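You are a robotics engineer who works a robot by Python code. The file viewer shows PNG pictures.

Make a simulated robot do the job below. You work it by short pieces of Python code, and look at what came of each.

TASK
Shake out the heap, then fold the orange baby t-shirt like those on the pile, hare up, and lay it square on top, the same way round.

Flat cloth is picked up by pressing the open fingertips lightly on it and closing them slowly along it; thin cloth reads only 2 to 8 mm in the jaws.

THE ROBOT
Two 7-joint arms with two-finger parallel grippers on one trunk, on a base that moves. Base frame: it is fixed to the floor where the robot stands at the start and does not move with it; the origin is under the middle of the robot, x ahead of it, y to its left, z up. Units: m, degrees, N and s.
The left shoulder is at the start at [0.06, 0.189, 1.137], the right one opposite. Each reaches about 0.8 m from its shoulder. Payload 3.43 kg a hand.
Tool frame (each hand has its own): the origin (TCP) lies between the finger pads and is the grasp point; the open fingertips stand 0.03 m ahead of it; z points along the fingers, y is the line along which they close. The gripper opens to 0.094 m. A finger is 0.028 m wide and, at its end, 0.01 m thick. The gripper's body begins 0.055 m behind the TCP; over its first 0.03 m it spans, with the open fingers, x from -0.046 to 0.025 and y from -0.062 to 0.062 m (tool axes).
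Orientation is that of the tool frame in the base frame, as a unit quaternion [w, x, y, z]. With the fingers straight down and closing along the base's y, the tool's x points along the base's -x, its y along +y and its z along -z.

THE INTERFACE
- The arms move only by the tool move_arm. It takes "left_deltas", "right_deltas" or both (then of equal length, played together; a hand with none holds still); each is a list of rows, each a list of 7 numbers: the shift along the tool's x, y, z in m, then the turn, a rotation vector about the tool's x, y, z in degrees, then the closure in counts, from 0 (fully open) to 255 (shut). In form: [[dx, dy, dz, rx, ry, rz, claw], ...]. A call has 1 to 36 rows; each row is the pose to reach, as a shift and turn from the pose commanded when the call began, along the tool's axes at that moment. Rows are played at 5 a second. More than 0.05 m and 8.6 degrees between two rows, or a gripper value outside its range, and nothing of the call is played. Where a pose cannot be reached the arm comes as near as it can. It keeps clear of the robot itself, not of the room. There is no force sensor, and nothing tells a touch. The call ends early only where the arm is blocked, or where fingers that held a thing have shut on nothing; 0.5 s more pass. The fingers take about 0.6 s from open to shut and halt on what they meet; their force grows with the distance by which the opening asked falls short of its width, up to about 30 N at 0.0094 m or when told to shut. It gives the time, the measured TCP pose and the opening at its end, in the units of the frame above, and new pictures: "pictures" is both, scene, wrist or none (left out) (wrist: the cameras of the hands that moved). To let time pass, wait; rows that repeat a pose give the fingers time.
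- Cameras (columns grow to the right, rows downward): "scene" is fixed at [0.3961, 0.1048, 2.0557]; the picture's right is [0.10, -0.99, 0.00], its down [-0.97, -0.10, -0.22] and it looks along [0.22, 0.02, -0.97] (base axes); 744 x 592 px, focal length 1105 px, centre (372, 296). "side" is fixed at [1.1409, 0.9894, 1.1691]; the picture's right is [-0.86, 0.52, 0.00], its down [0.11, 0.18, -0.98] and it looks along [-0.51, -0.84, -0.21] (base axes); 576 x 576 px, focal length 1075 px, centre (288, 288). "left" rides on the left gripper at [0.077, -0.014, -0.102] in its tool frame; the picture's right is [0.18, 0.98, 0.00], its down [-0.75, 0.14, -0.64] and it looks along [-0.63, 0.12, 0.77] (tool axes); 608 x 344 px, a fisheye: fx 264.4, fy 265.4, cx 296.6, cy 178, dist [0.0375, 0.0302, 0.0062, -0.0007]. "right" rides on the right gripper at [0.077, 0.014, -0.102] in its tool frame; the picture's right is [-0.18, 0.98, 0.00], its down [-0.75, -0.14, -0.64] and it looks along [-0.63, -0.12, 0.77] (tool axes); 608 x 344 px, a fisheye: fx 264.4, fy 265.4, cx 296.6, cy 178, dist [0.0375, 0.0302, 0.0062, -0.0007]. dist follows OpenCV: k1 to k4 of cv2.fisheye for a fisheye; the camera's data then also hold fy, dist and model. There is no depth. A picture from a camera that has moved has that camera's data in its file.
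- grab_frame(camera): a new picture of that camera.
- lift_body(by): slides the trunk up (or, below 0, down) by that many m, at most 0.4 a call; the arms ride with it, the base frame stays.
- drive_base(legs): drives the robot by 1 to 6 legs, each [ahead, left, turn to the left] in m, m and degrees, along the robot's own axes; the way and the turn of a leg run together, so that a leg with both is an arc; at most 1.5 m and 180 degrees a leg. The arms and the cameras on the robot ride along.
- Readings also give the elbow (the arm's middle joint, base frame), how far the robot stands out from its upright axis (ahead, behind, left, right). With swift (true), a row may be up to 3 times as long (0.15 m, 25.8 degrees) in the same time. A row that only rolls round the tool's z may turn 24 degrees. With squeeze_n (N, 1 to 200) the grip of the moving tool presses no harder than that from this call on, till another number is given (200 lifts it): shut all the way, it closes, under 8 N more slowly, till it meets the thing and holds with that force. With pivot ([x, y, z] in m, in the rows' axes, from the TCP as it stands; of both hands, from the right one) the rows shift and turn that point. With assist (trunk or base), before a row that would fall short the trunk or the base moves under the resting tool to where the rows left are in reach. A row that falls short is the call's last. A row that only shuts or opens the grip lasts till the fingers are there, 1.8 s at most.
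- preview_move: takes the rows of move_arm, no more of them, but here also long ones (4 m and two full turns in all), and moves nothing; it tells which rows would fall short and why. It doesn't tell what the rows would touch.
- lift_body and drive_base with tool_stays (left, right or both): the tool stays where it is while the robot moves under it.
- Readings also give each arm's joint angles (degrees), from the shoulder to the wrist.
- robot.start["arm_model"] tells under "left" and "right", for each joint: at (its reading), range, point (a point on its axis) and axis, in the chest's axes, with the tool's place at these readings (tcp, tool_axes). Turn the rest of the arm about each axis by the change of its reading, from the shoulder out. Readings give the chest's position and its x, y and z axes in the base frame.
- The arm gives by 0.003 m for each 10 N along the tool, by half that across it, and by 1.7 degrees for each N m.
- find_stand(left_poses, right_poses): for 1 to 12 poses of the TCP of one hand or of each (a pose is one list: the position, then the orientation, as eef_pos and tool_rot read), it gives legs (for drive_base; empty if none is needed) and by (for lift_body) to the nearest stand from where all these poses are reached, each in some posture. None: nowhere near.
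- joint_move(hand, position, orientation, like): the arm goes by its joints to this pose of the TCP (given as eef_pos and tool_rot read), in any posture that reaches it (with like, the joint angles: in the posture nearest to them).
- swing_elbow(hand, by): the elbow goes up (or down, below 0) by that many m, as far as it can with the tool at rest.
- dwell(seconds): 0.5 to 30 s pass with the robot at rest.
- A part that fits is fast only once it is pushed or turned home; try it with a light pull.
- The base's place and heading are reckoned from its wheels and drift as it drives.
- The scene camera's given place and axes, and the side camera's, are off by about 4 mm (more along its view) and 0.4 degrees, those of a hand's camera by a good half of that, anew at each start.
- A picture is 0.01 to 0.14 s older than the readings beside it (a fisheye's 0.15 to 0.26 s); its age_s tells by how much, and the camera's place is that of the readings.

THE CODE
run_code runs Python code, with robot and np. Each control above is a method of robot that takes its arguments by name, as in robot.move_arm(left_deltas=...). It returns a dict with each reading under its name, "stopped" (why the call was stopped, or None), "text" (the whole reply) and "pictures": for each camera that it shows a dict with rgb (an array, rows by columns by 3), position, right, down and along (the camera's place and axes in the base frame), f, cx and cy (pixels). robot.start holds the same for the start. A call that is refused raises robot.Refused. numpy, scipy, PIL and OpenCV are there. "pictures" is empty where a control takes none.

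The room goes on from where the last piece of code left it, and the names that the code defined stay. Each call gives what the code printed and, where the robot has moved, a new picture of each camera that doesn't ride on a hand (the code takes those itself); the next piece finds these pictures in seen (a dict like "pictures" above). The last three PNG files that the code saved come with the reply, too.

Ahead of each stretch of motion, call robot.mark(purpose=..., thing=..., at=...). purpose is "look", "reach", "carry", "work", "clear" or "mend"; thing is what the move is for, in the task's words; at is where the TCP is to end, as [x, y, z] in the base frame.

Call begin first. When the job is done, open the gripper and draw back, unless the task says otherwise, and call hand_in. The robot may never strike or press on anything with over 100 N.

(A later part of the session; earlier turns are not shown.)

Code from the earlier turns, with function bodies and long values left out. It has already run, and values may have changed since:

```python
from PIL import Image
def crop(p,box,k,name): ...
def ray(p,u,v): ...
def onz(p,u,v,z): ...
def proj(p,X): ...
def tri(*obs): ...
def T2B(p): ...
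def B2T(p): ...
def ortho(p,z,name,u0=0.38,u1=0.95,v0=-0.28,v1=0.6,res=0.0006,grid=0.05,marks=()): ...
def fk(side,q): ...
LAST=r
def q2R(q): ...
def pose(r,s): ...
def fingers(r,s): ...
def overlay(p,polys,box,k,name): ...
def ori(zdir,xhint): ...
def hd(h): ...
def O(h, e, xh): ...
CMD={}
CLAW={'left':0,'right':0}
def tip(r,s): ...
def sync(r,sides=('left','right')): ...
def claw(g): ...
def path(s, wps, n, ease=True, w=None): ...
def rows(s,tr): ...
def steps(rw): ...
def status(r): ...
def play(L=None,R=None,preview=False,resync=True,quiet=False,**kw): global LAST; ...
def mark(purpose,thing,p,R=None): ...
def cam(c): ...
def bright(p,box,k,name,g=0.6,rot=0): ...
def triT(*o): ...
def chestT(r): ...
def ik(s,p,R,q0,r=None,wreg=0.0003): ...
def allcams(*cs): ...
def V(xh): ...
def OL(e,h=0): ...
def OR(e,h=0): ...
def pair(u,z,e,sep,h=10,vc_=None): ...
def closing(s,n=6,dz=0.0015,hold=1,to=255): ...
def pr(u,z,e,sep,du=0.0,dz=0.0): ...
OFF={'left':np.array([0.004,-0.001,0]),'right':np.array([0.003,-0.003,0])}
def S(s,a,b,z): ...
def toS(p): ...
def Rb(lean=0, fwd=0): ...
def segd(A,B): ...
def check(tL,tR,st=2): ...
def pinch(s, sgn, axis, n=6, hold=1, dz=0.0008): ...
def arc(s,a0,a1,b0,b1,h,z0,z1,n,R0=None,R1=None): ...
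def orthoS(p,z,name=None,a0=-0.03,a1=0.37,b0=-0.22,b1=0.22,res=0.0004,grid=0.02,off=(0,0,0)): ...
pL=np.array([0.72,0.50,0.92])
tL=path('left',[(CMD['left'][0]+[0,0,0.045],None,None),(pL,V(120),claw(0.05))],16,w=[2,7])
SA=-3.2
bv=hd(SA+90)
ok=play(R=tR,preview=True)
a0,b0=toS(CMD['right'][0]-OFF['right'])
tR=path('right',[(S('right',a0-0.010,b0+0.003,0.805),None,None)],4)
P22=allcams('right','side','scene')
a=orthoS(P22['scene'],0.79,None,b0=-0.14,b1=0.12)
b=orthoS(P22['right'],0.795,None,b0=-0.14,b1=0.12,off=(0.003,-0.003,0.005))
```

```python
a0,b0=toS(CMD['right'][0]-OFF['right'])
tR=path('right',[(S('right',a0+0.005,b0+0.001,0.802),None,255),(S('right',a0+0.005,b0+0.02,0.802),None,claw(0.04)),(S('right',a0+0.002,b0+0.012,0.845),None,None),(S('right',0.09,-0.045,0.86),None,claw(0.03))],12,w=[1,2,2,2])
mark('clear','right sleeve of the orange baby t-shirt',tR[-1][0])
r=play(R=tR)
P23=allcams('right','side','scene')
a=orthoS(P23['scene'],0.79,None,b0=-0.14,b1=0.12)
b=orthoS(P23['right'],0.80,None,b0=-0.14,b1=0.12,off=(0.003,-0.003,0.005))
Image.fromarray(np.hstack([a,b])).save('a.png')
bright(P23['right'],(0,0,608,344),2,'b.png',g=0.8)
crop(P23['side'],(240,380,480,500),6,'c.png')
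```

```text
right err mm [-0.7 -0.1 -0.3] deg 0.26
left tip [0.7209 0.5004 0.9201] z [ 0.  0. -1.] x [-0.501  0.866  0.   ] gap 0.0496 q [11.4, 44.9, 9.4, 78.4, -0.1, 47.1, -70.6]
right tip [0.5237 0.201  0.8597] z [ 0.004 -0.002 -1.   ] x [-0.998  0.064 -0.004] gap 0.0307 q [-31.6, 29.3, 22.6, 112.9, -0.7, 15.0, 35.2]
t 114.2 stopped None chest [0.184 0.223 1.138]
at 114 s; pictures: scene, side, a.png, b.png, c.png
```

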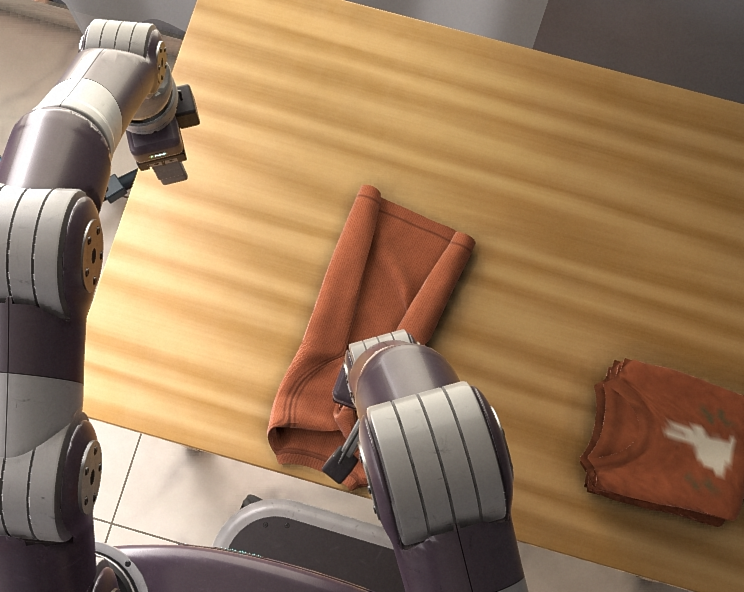

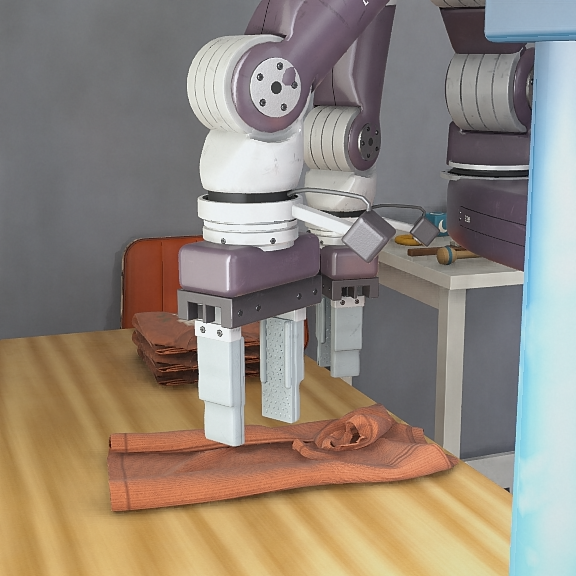

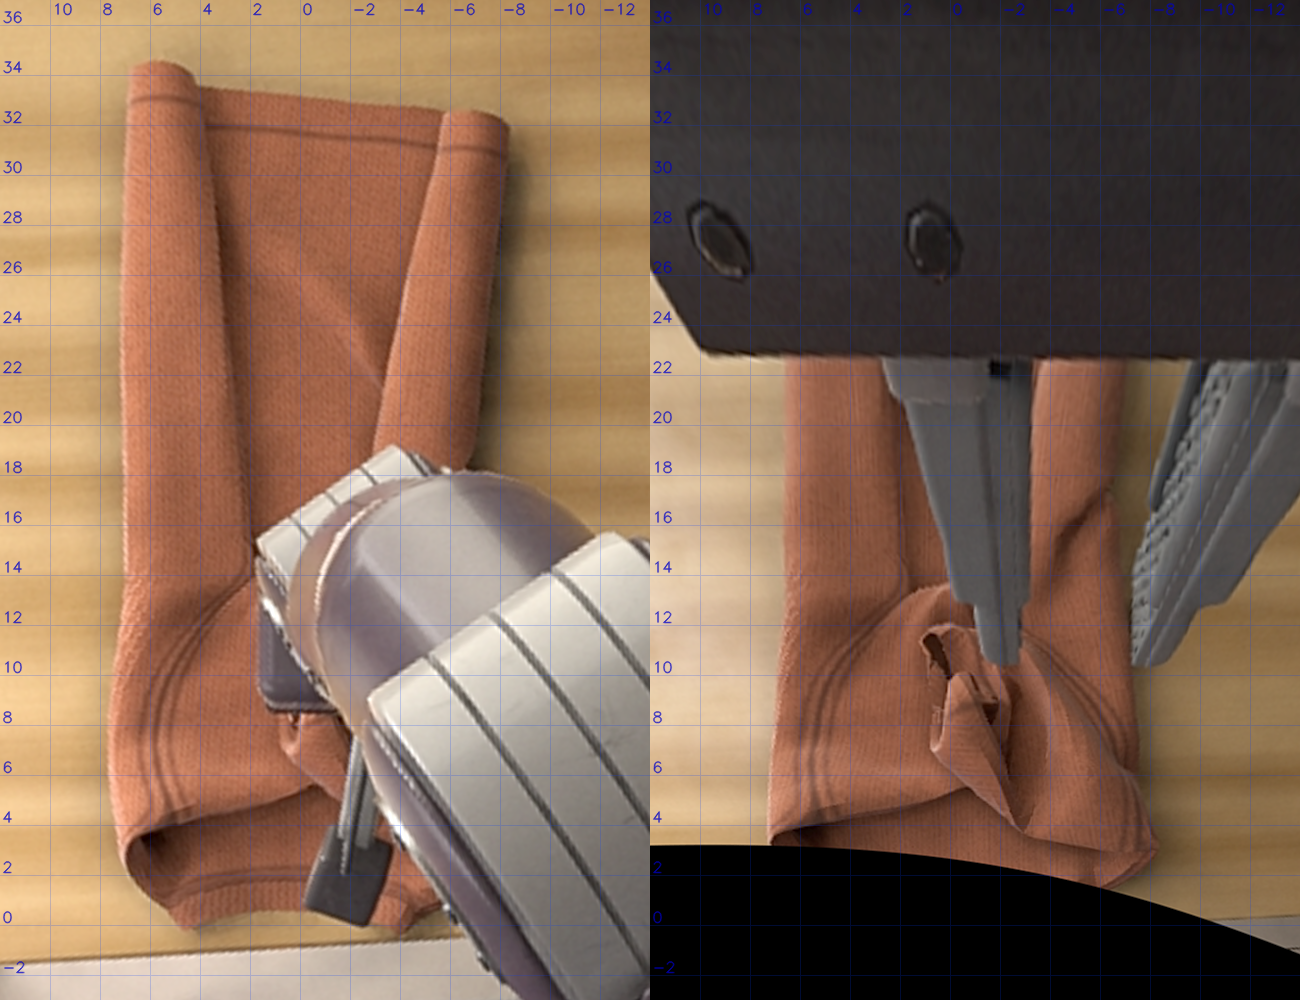

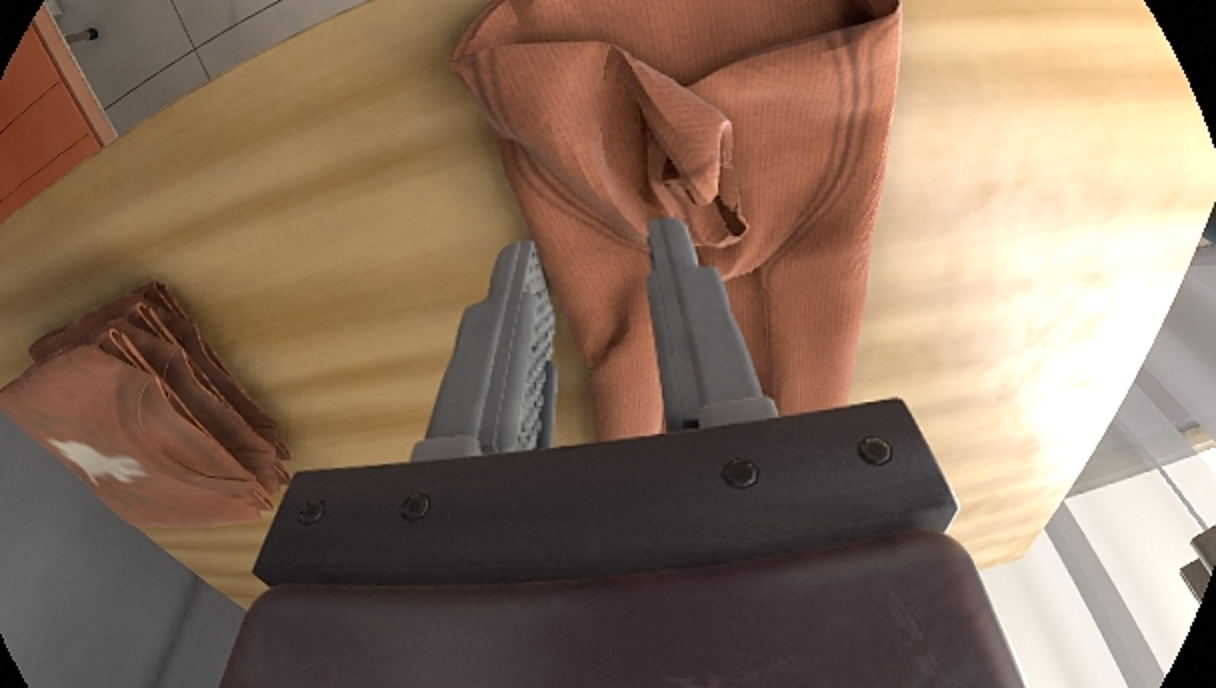

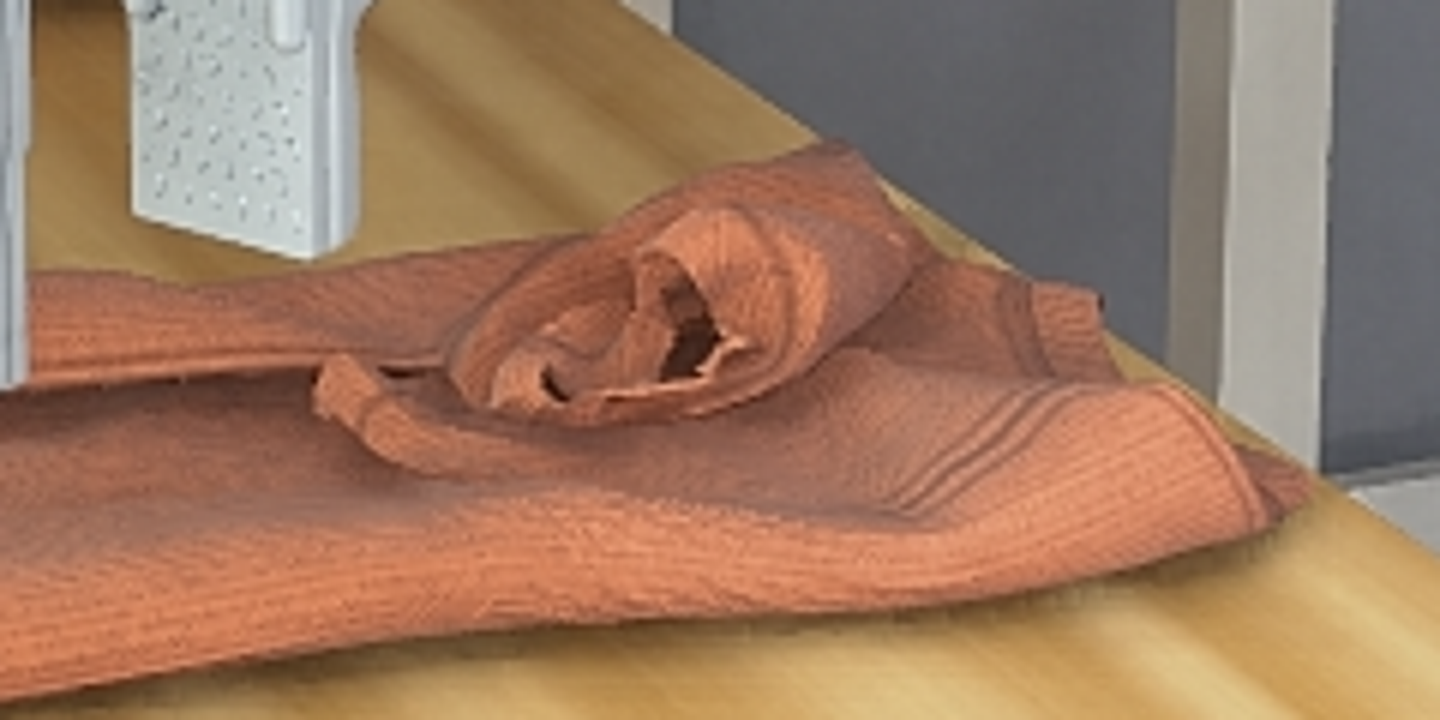

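```python
Rs_=Rb(4)
p0=S('right',0.077,-0.040,0.7905)
tR=path('right',[(p0+[0,0,0.035],Rs_,claw(0.004)),(p0,None,None)],7,w=[2,2.2])
for f in np.linspace(0,1,9)[1:]:
    g=0.004+0.066*f
    tR.append((p0+bv*(g-0.004)/2+[0,0,(g-0.004)/2*0.07],Rs_,claw(g)))
ok=play(R=tR,preview=True)
if 'every row' in ok:
    mark('work','smooth the right cuff flat',tR[-1][0])
    r=play(R=tR,resync=False)
    P24=allcams('right','side','scene')
    bright(P24['right'],(120,0,480,240),3,'b.png',g=0.8)
    crop(P24['side'],(240,380,480,500),6,'c.png')
```

```text
{'right_deltas': (15, (np.float64(0.0153), np.float64(1.76)))}
every row is in reach
right err mm [ 0.1 -0.9  0.1] deg 0.51
left tip [0.7209 0.5005 0.9201] z [ 0.  0. -1.] x [-0.501  0.866  0.   ] gap 0.0496 q [11.4, 44.9, 9.4, 78.4, -0.1, 47.1, -70.6]
right tip [0.5135 0.2389 0.7929] z [-0.002  0.064 -0.998] x [-0.999  0.052  0.005] gap 0.0696 q [-35.6, 37.3, 31.3, 102.5, 25.0, 7.4, 13.1]
t 117.4 stopped None chest [0.184 0.223 1.138]
at 117 s; pictures: scene, side, b.png, c.png
```

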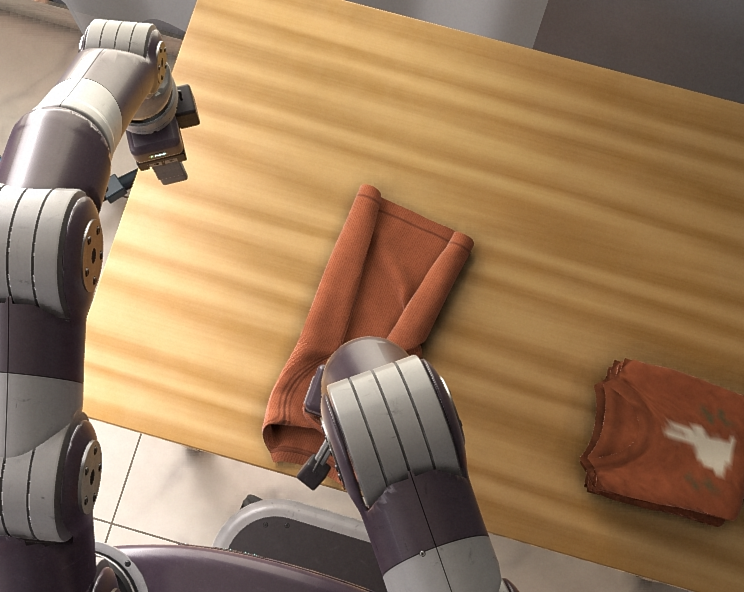

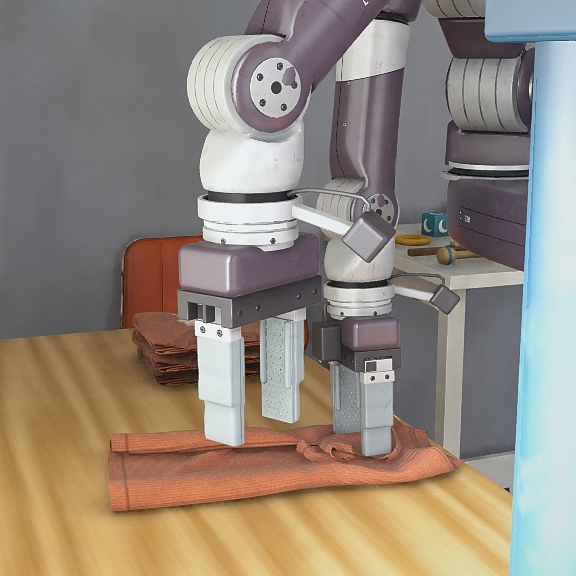

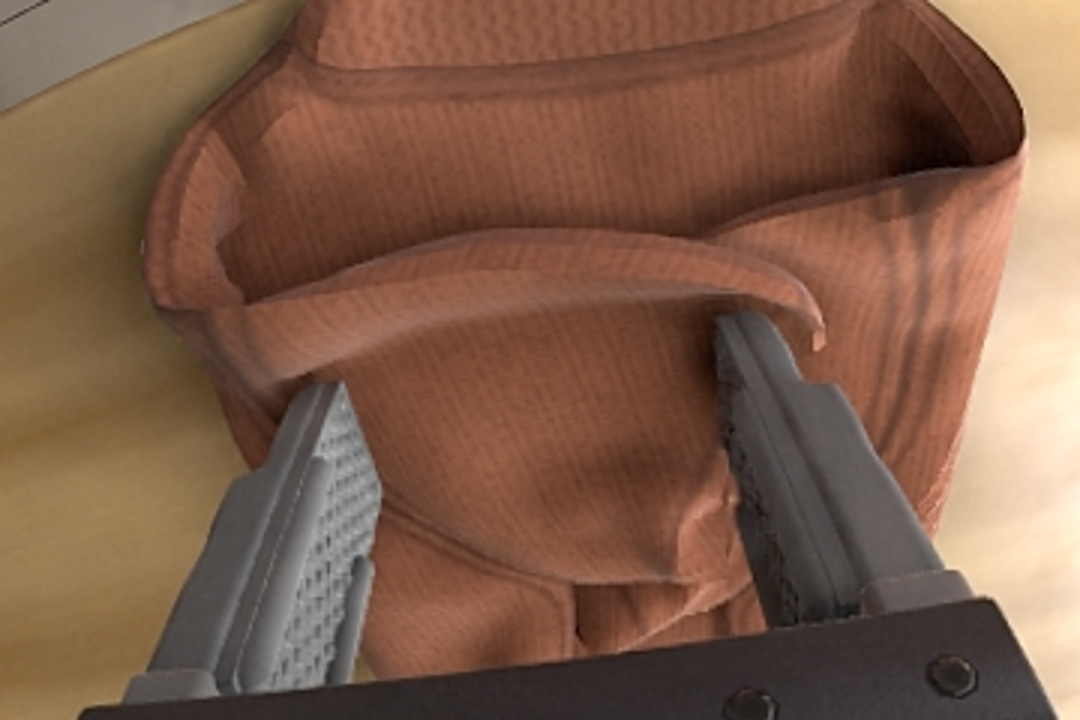

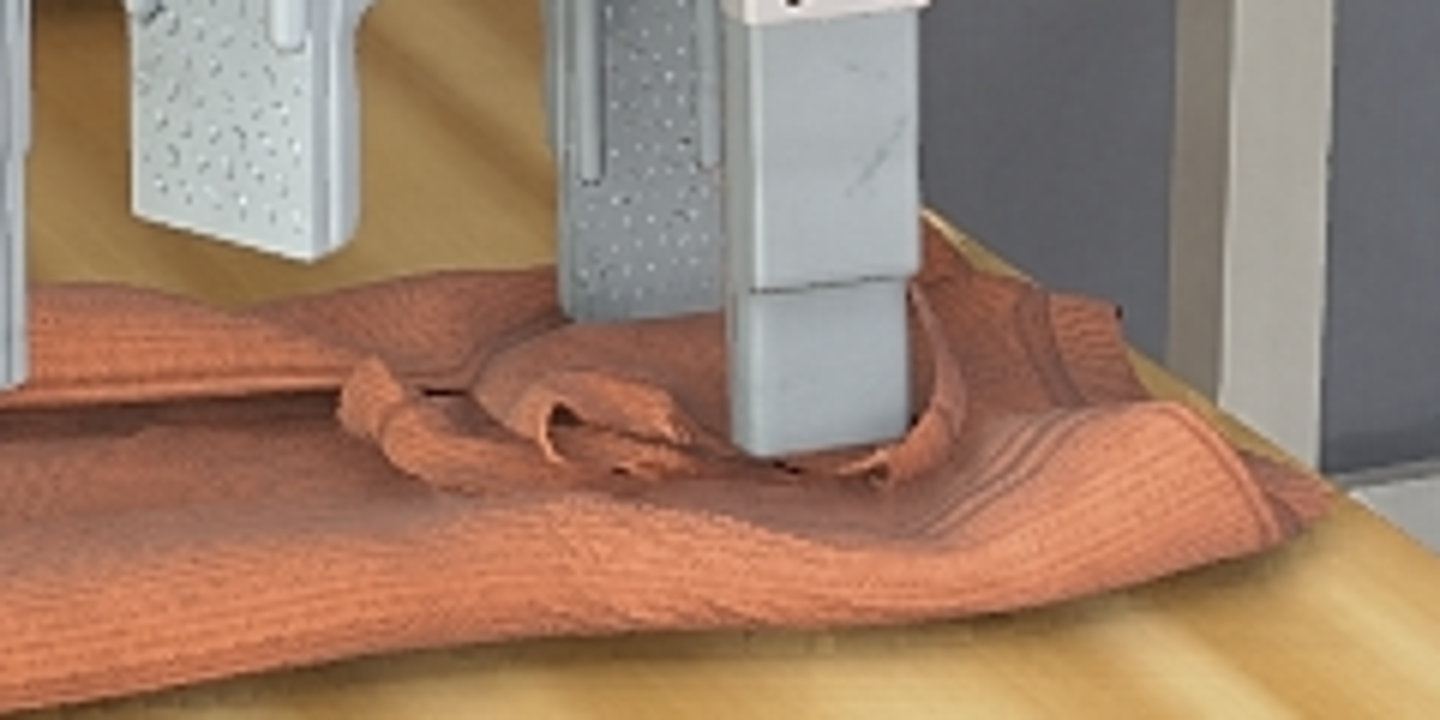

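```python
pR=np.array([0.72,0.02,0.90])
tR=path('right',[(CMD['right'][0]+[0,0,0.05],None,None),(pR,V(-110),claw(0.05))],17,w=[2,7.5])
ok=play(R=tR,preview=True)
if 'every row' in ok:
    mark('clear','right sleeve of the orange baby t-shirt',pR)
    r=play(R=tR)
    P25=allcams('right','side','scene','left')
    orthoS(P25['scene'],0.795,'a.png',b0=-0.14,b1=0.14,res=0.00033)
    bright(P25['right'],(0,0,608,344),2,'b.png',g=0.8)
    crop(P25['side'],(80,380,480,540),3.6,'c.png')
```

```text
{'right_deltas': (17, (np.float64(0.0412), np.float64(6.4)))}
every row is in reach
right err mm [ 0.7 -0.3  0. ] deg 0.15
left tip [0.721  0.4999 0.9203] z [-0.001  0.003 -1.   ] x [-0.501  0.866  0.003] gap 0.0496 q [11.4, 44.8, 9.5, 78.6, -0.1, 47.0, -70.6]
right tip [0.7207 0.0197 0.9   ] z [ 0.001 -0.002 -1.   ] x [-0.34  -0.94   0.001] gap 0.0496 q [0.7, 46.0, 10.7, 79.1, 0.0, 43.9, -71.6]
t 122.0 stopped None chest [0.184 0.222 1.138]
at 122 s; pictures: scene, side, a.png, b.png, c.png
```

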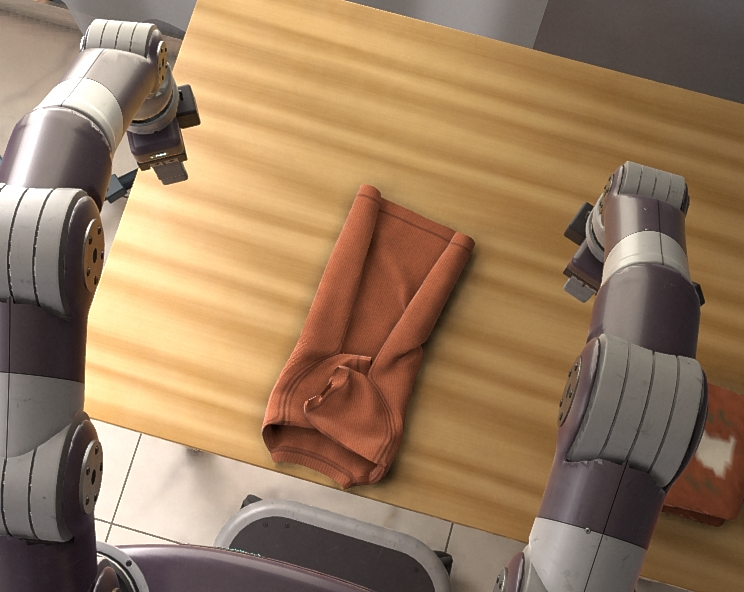

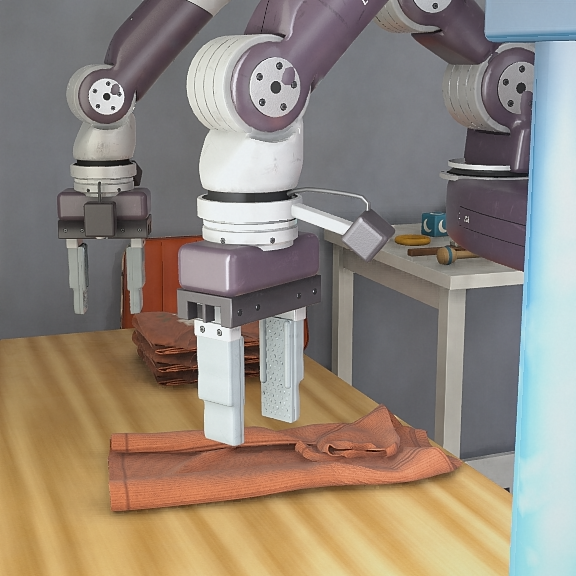

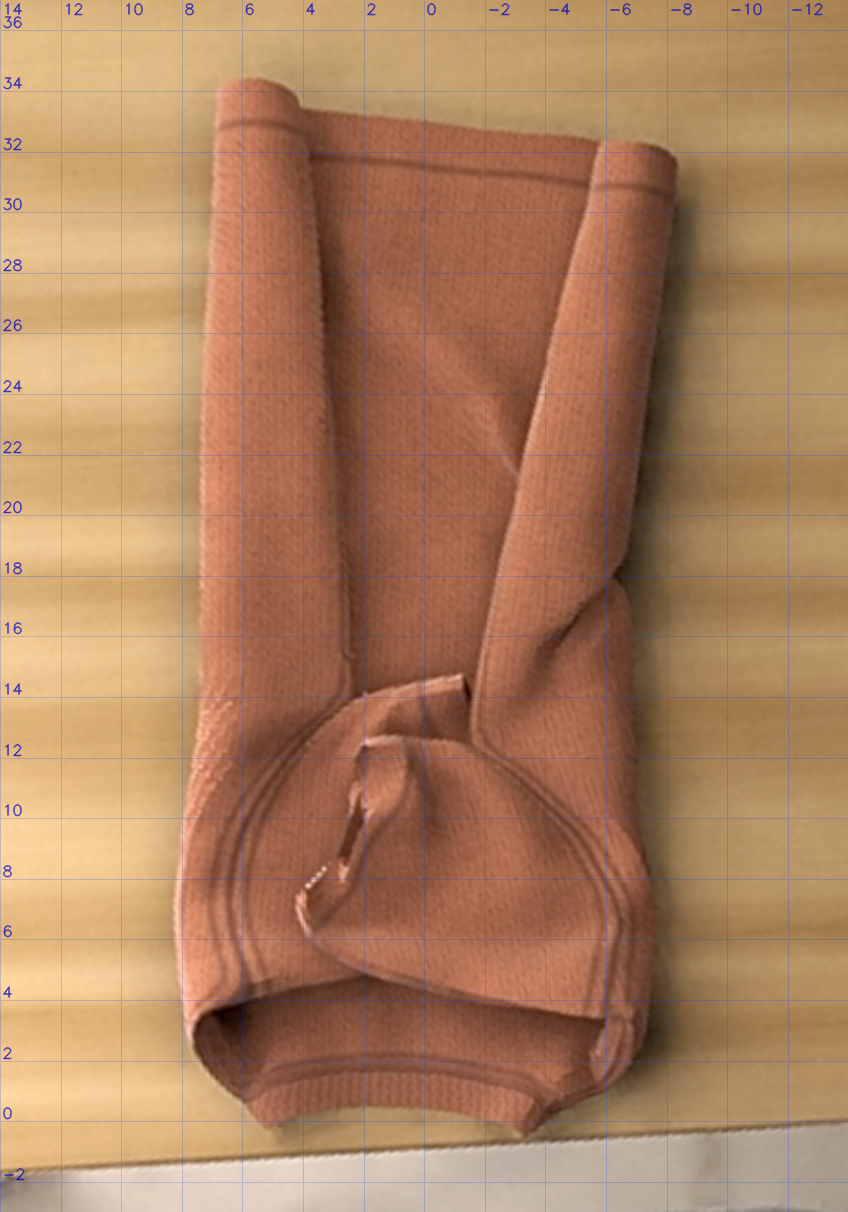

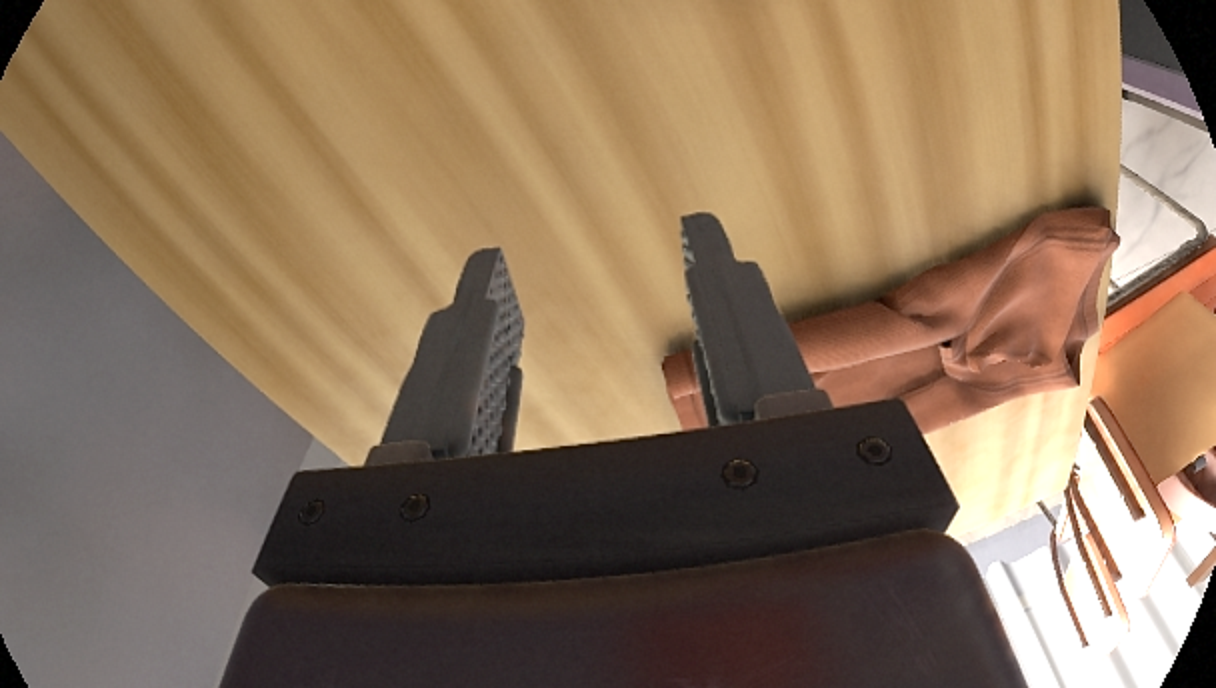

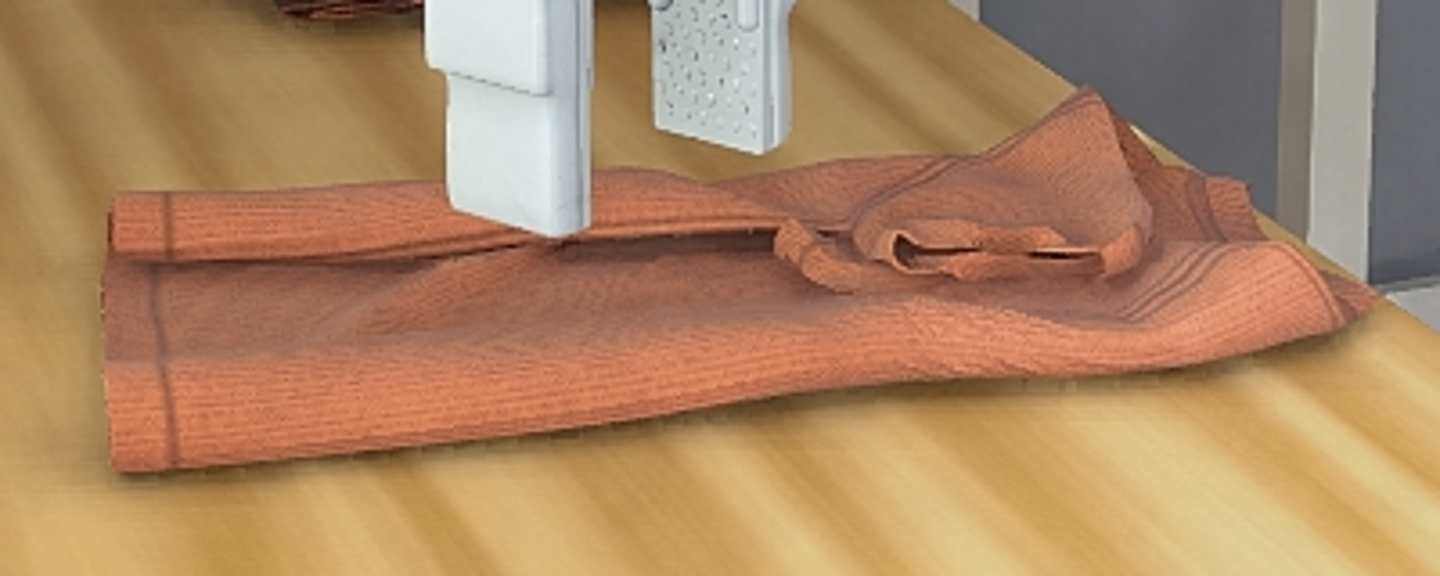

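```python
def Ra(s,yaw=0,e=90):
    h=SA+yaw
    return O(h,e,h+(90 if s=='left' else -90))
gL=S('left',0.335,0.052,0.784);RL=Ra('left',-3,92.5)
gR=S('right',0.320,-0.067,0.784);RR=Ra('right',-7,92.5)
W=[4,2.4]
tL=path('left',[(gL+[0,0.004,0.05],RL,claw(0.04)),(gL,None,None)],14,w=W)
tR=path('right',[(gR+[0,-0.004,0.05],RR,claw(0.04)),(gR,None,None)],14,w=W)
ok=play(L=tL,R=tR,preview=True)
check(tL,tR,6)
if 'every row' in ok:
    mark('reach','hem of the orange baby t-shirt',gL)
    r=play(L=tL,R=tR,resync=False)
    P26=allcams('right','side','scene','left')
    bright(P26['left'],(150,20,450,240),3.6,'a.png',g=0.8)
    bright(P26['right'],(150,20,450,240),3.6,'b.png',g=0.8)
    crop(P26['side'],(60,380,260,540),6,'c.png')
```

```text
{'left_deltas': (14, (np.float64(0.0439), np.float64(5.06))), 'right_deltas': (14, (np.float64(0.0294), np.float64(1.4)))}
every row is in reach
1 [  7.1  47.1   9.3  76.6   0.1  47.2 -70.4] 0.0 [ -2.3  48.3  10.2  76.8  -0.   44.8 -69.7] 0.0 0.378
7 [-11.6  77.2 -12.3  61.9   0.4  55.  -81.8] 0.0071 [-14.5  66.3   5.   58.4   1.2  52.3 -66.2] 0.0 0.133
13 [-12.2  86.  -12.   54.2   0.4  54.1 -83.4] 0.0 [-15.   74.6   4.9  52.7   1.3  50.  -66.4] 0.0 0.122
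left err mm [-0.2 -0.1  3. ] deg 0.46
right err mm [0.3 0.9 3. ] deg 0.18
left tip [0.7752 0.2861 0.787 ] z [-0.04   0.01  -0.999] x [0.113 0.994 0.005] gap 0.0403 q [-12.4, 79.4, 1.2, 46.9, -0.1, 54.8, -83.3]
right tip [0.753  0.1672 0.787 ] z [-0.045  0.006 -0.999] x [-0.177 -0.984  0.002] gap 0.0407 q [-15.0, 74.2, 5.4, 52.0, 1.3, 50.8, -66.3]
t 125.5 stopped None chest [0.183 0.222 1.138]
at 126 s; pictures: scene, side, a.png, b.png, c.png
```

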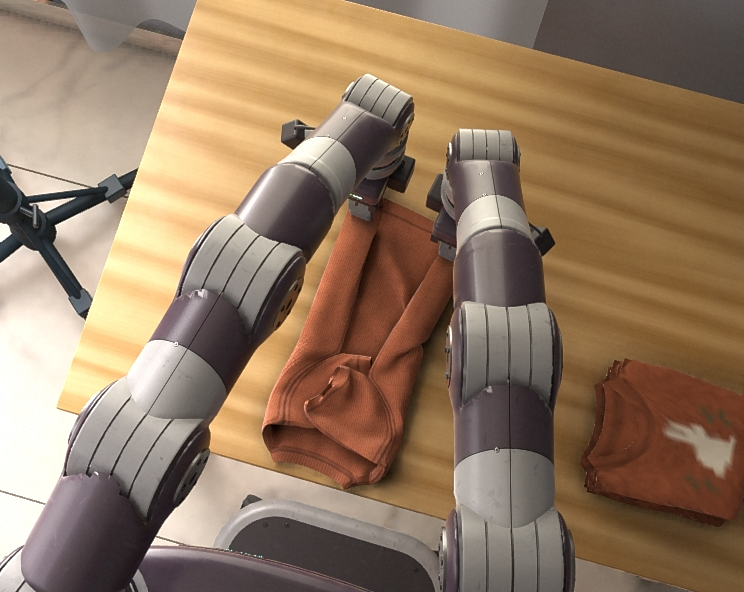

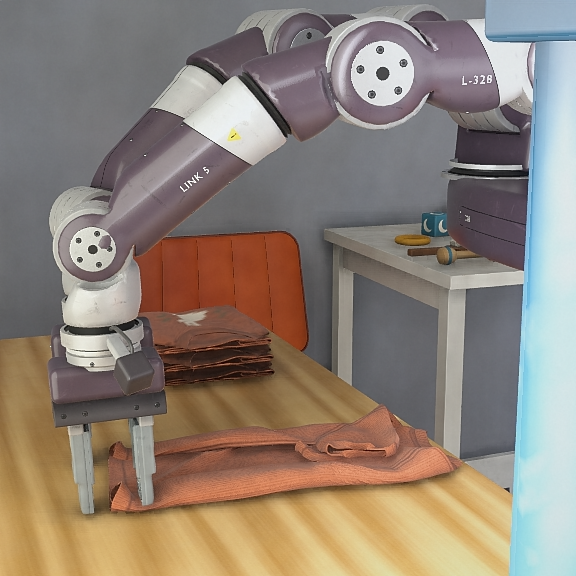

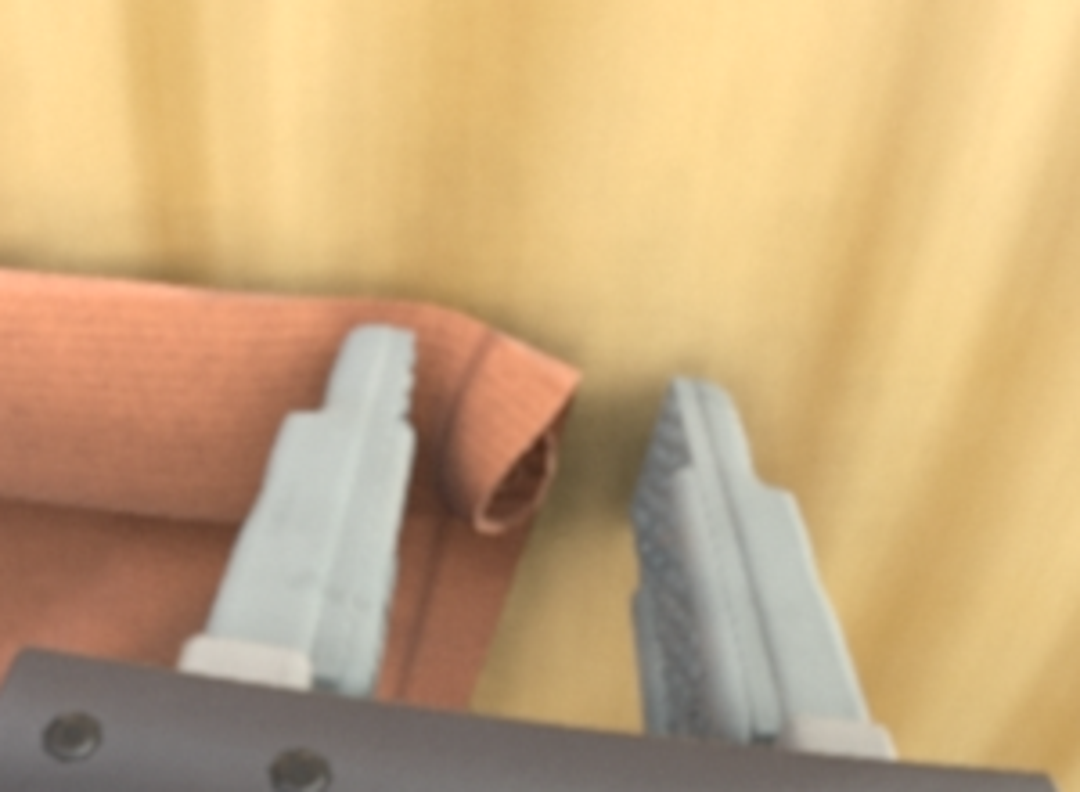

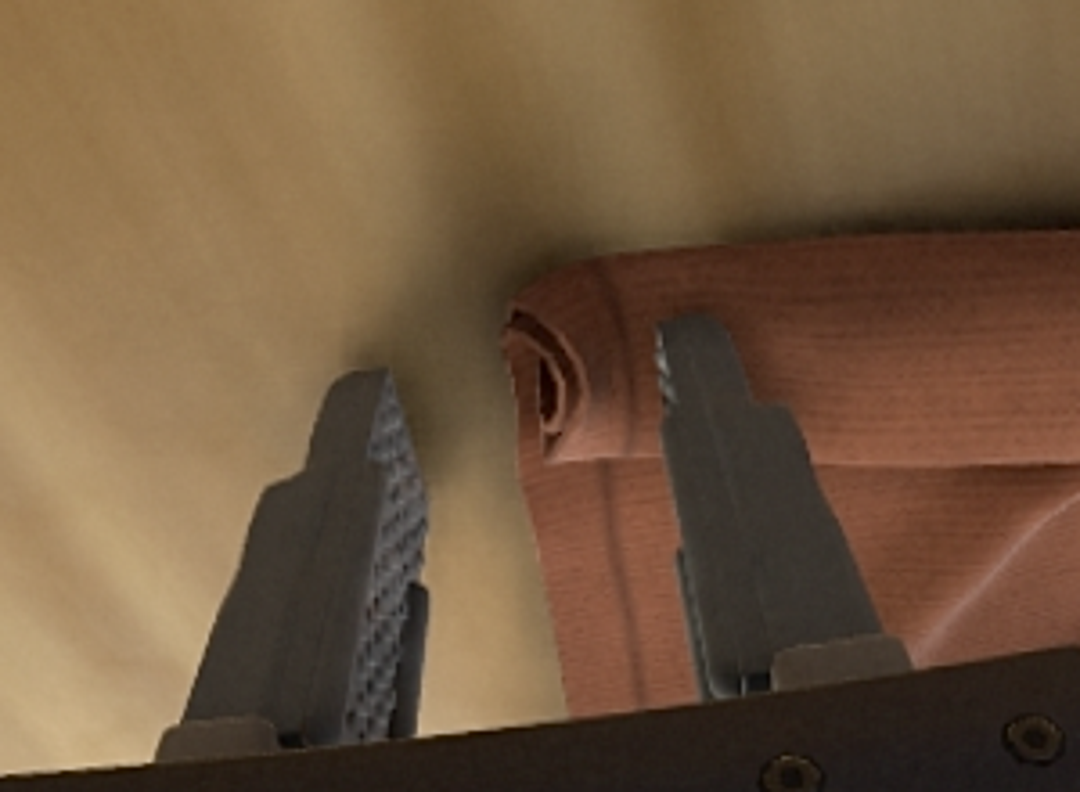

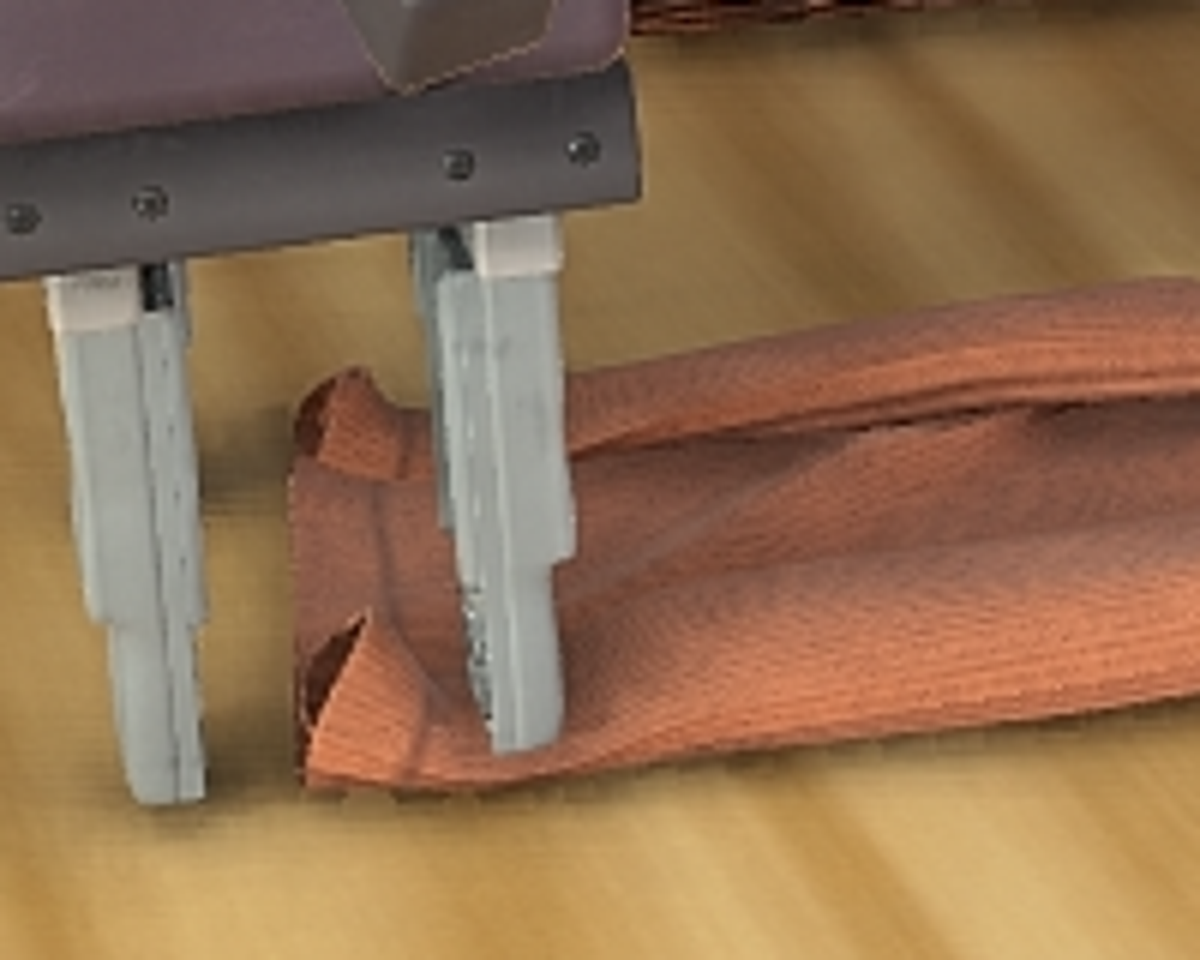

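```python
print(LAST['t'],{s:CMD[s][0].round(4) for s in CMD},CLAW)
tL=pinch('left',-1,hd(SA-3),n=7,hold=1,dz=0.0005)
tR=pinch('right',-1,hd(SA-7),n=7,hold=1,dz=0.0005)
ok=play(L=tL,R=tR,preview=True)
if 'every row' in ok:
    mark('work','pinch the hem corners',tL[-1][0])
    r=play(L=tL,R=tR,resync=False)
    P27=allcams('right','side','scene','left')
    bright(P27['left'],(150,20,450,240),3.6,'a.png',g=0.8)
    bright(P27['right'],(150,20,450,240),3.6,'b.png',g=0.8)
    crop(P27['side'],(60,380,260,540),6,'c.png')
```

```text
125.5 {'left': array([0.7754, 0.2862, 0.784 ]), 'right': array([0.7528, 0.1662, 0.784 ])} {'left': np.float64(146.48936170212767), 'right': np.float64(146.48936170212767)}
{'left_deltas': (8, (np.float64(0.0026), np.float64(0.0))), 'right_deltas': (8, (np.float64(0.0026), np.float64(0.0)))}
every row is in reach
left err mm [ 2.  -0.7  3.2] deg 0.62
right err mm [2.1 0.5 3.2] deg 0.21
left tip [0.7595 0.2875 0.7877] z [-0.033  0.003 -0.999] x [ 0.107  0.994 -0.   ] gap 0.0089 q [-12.5, 73.1, 5.0, 54.8, 0.3, 48.7, -83.1]
right tip [0.7371 0.17   0.7877] z [-0.042  0.011 -0.999] x [-0.177 -0.984 -0.004] gap 0.0081 q [-15.7, 69.3, 8.5, 58.0, 1.8, 46.2, -66.1]
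t 127.4 stopped None chest [0.183 0.222 1.138]
at 127 s; pictures: scene, side, a.png, b.png, c.png
```

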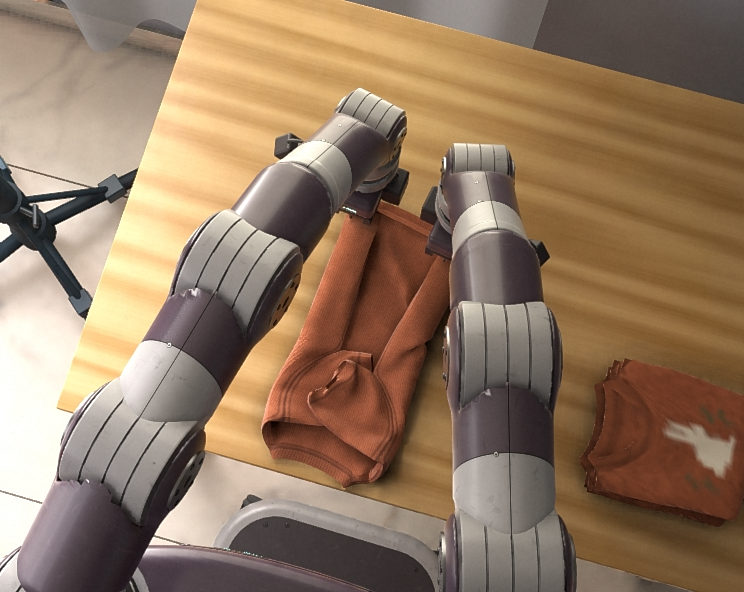

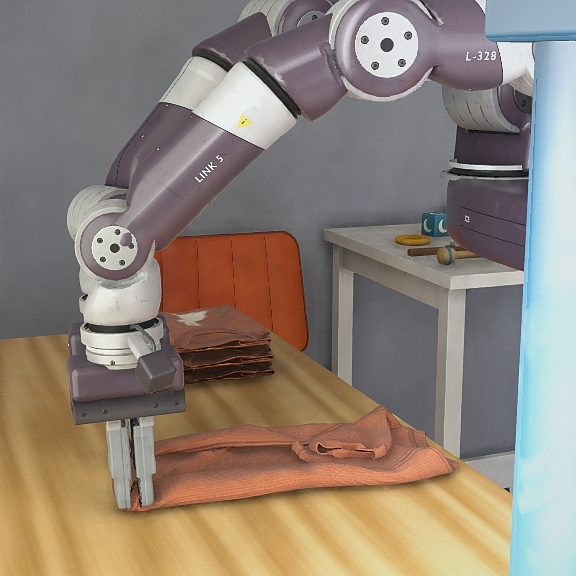

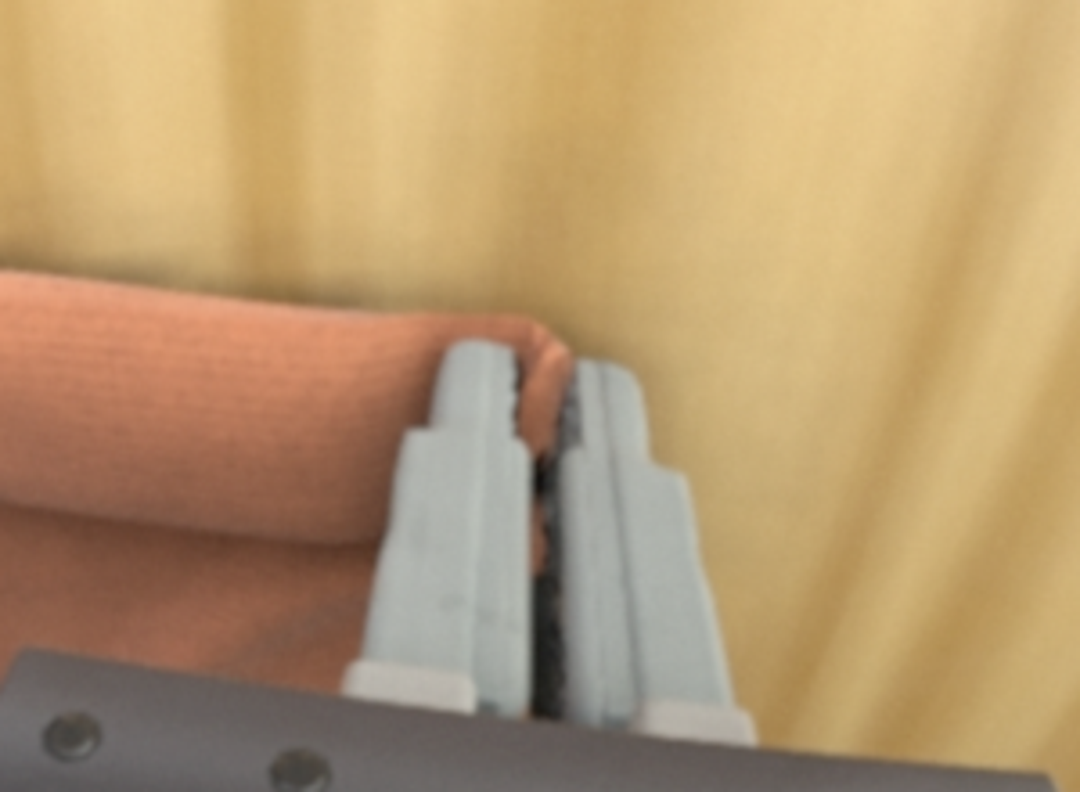

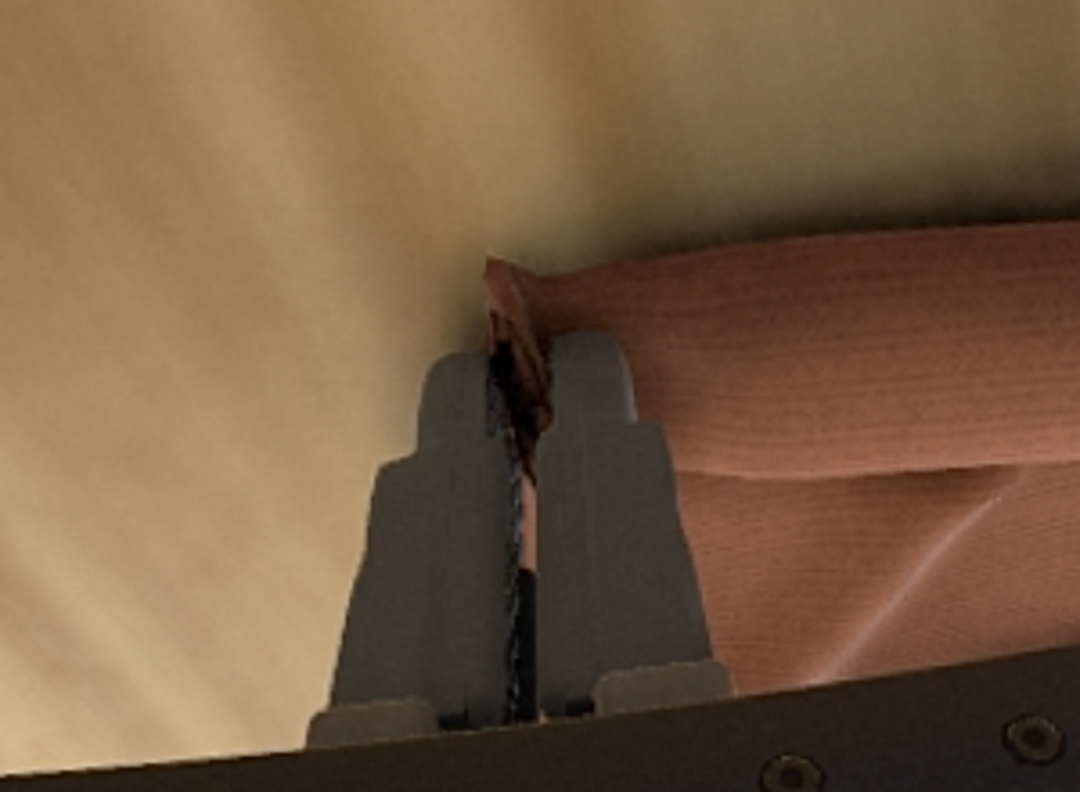

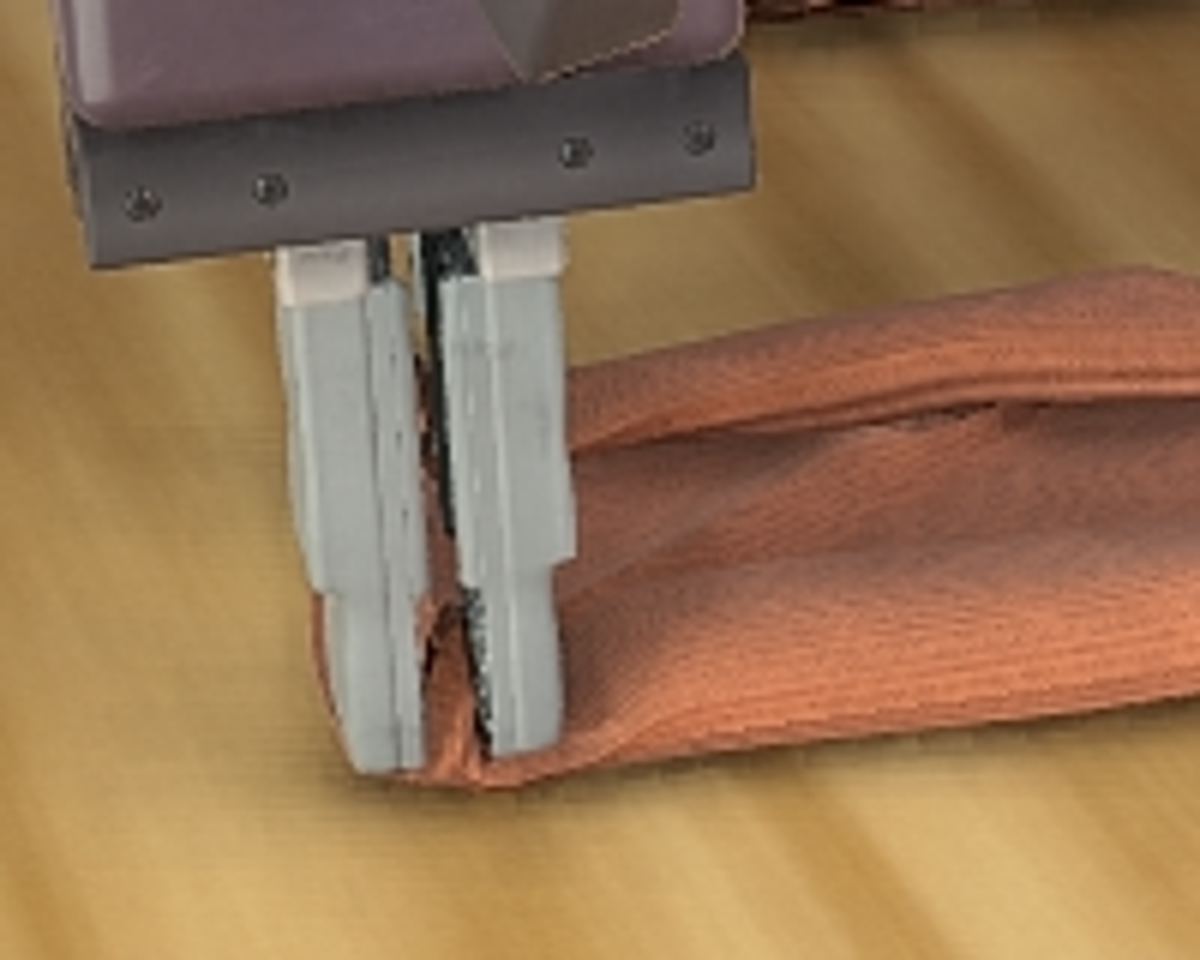

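```python
def hp(a,z,bc=0.004,da=0.0,yl=0,yr=0,e=90,sep=0.118):
    return (S('left',a+da/2,bc+sep/2,z),Ra('left',yl,e),None),(S('right',a-da/2,bc-sep/2,z),Ra('right',yr,e),None)
ws=[hp(0.306,0.825,-0.005,0.008,-2,-5),hp(0.272,0.873,-0.002,0.003,-1,-2),hp(0.215,0.905,0.001,0.0),hp(0.150,0.908,0.003,0.0)]
W=[1,1.2,1.2,1.3]
tL=path('left',[w[0] for w in ws],14,w=W);tR=path('right',[w[1] for w in ws],14,w=W)
ok=play(L=tL,R=tR,preview=True)
if 'every row' in ok:
    mark('work','fold the shirt in half',tL[-1][0])
    r=play(L=tL,R=tR)
    P28=allcams('right','side','scene','left')
    bright(P28['left'],(0,0,608,344),1.8,'a.png',g=0.8)
    bright(P28['right'],(0,0,608,344),1.8,'b.png',g=0.8)
    crop(P28['side'],(160,280,500,520),3.6,'c.png')
```

```text
{'left_deltas': (14, (np.float64(0.0238), np.float64(1.05))), 'right_deltas': (14, (np.float64(0.023), np.float64(1.24)))}
every row is in reach
left err mm [-0.5  1.  -0.8] deg 0.15
right err mm [ 0.6  0.6 -0.1] deg 0.13
left tip [0.5907 0.3075 0.9072] z [ 0.001  0.001 -1.   ] x [0.057 0.998 0.002] gap 0.0037 q [-15.9, 24.8, 21.3, 106.6, -0.4, 27.2, -76.3]
right tip [0.5843 0.1873 0.9079] z [-0.001 -0.001 -1.   ] x [-0.055 -0.999  0.002] gap 0.0041 q [-25.1, 26.4, 21.8, 101.8, -0.2, 30.1, -62.4]
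t 131.4 stopped None chest [0.183 0.222 1.138]
at 132 s; pictures: scene, side, a.png, b.png, c.png
```

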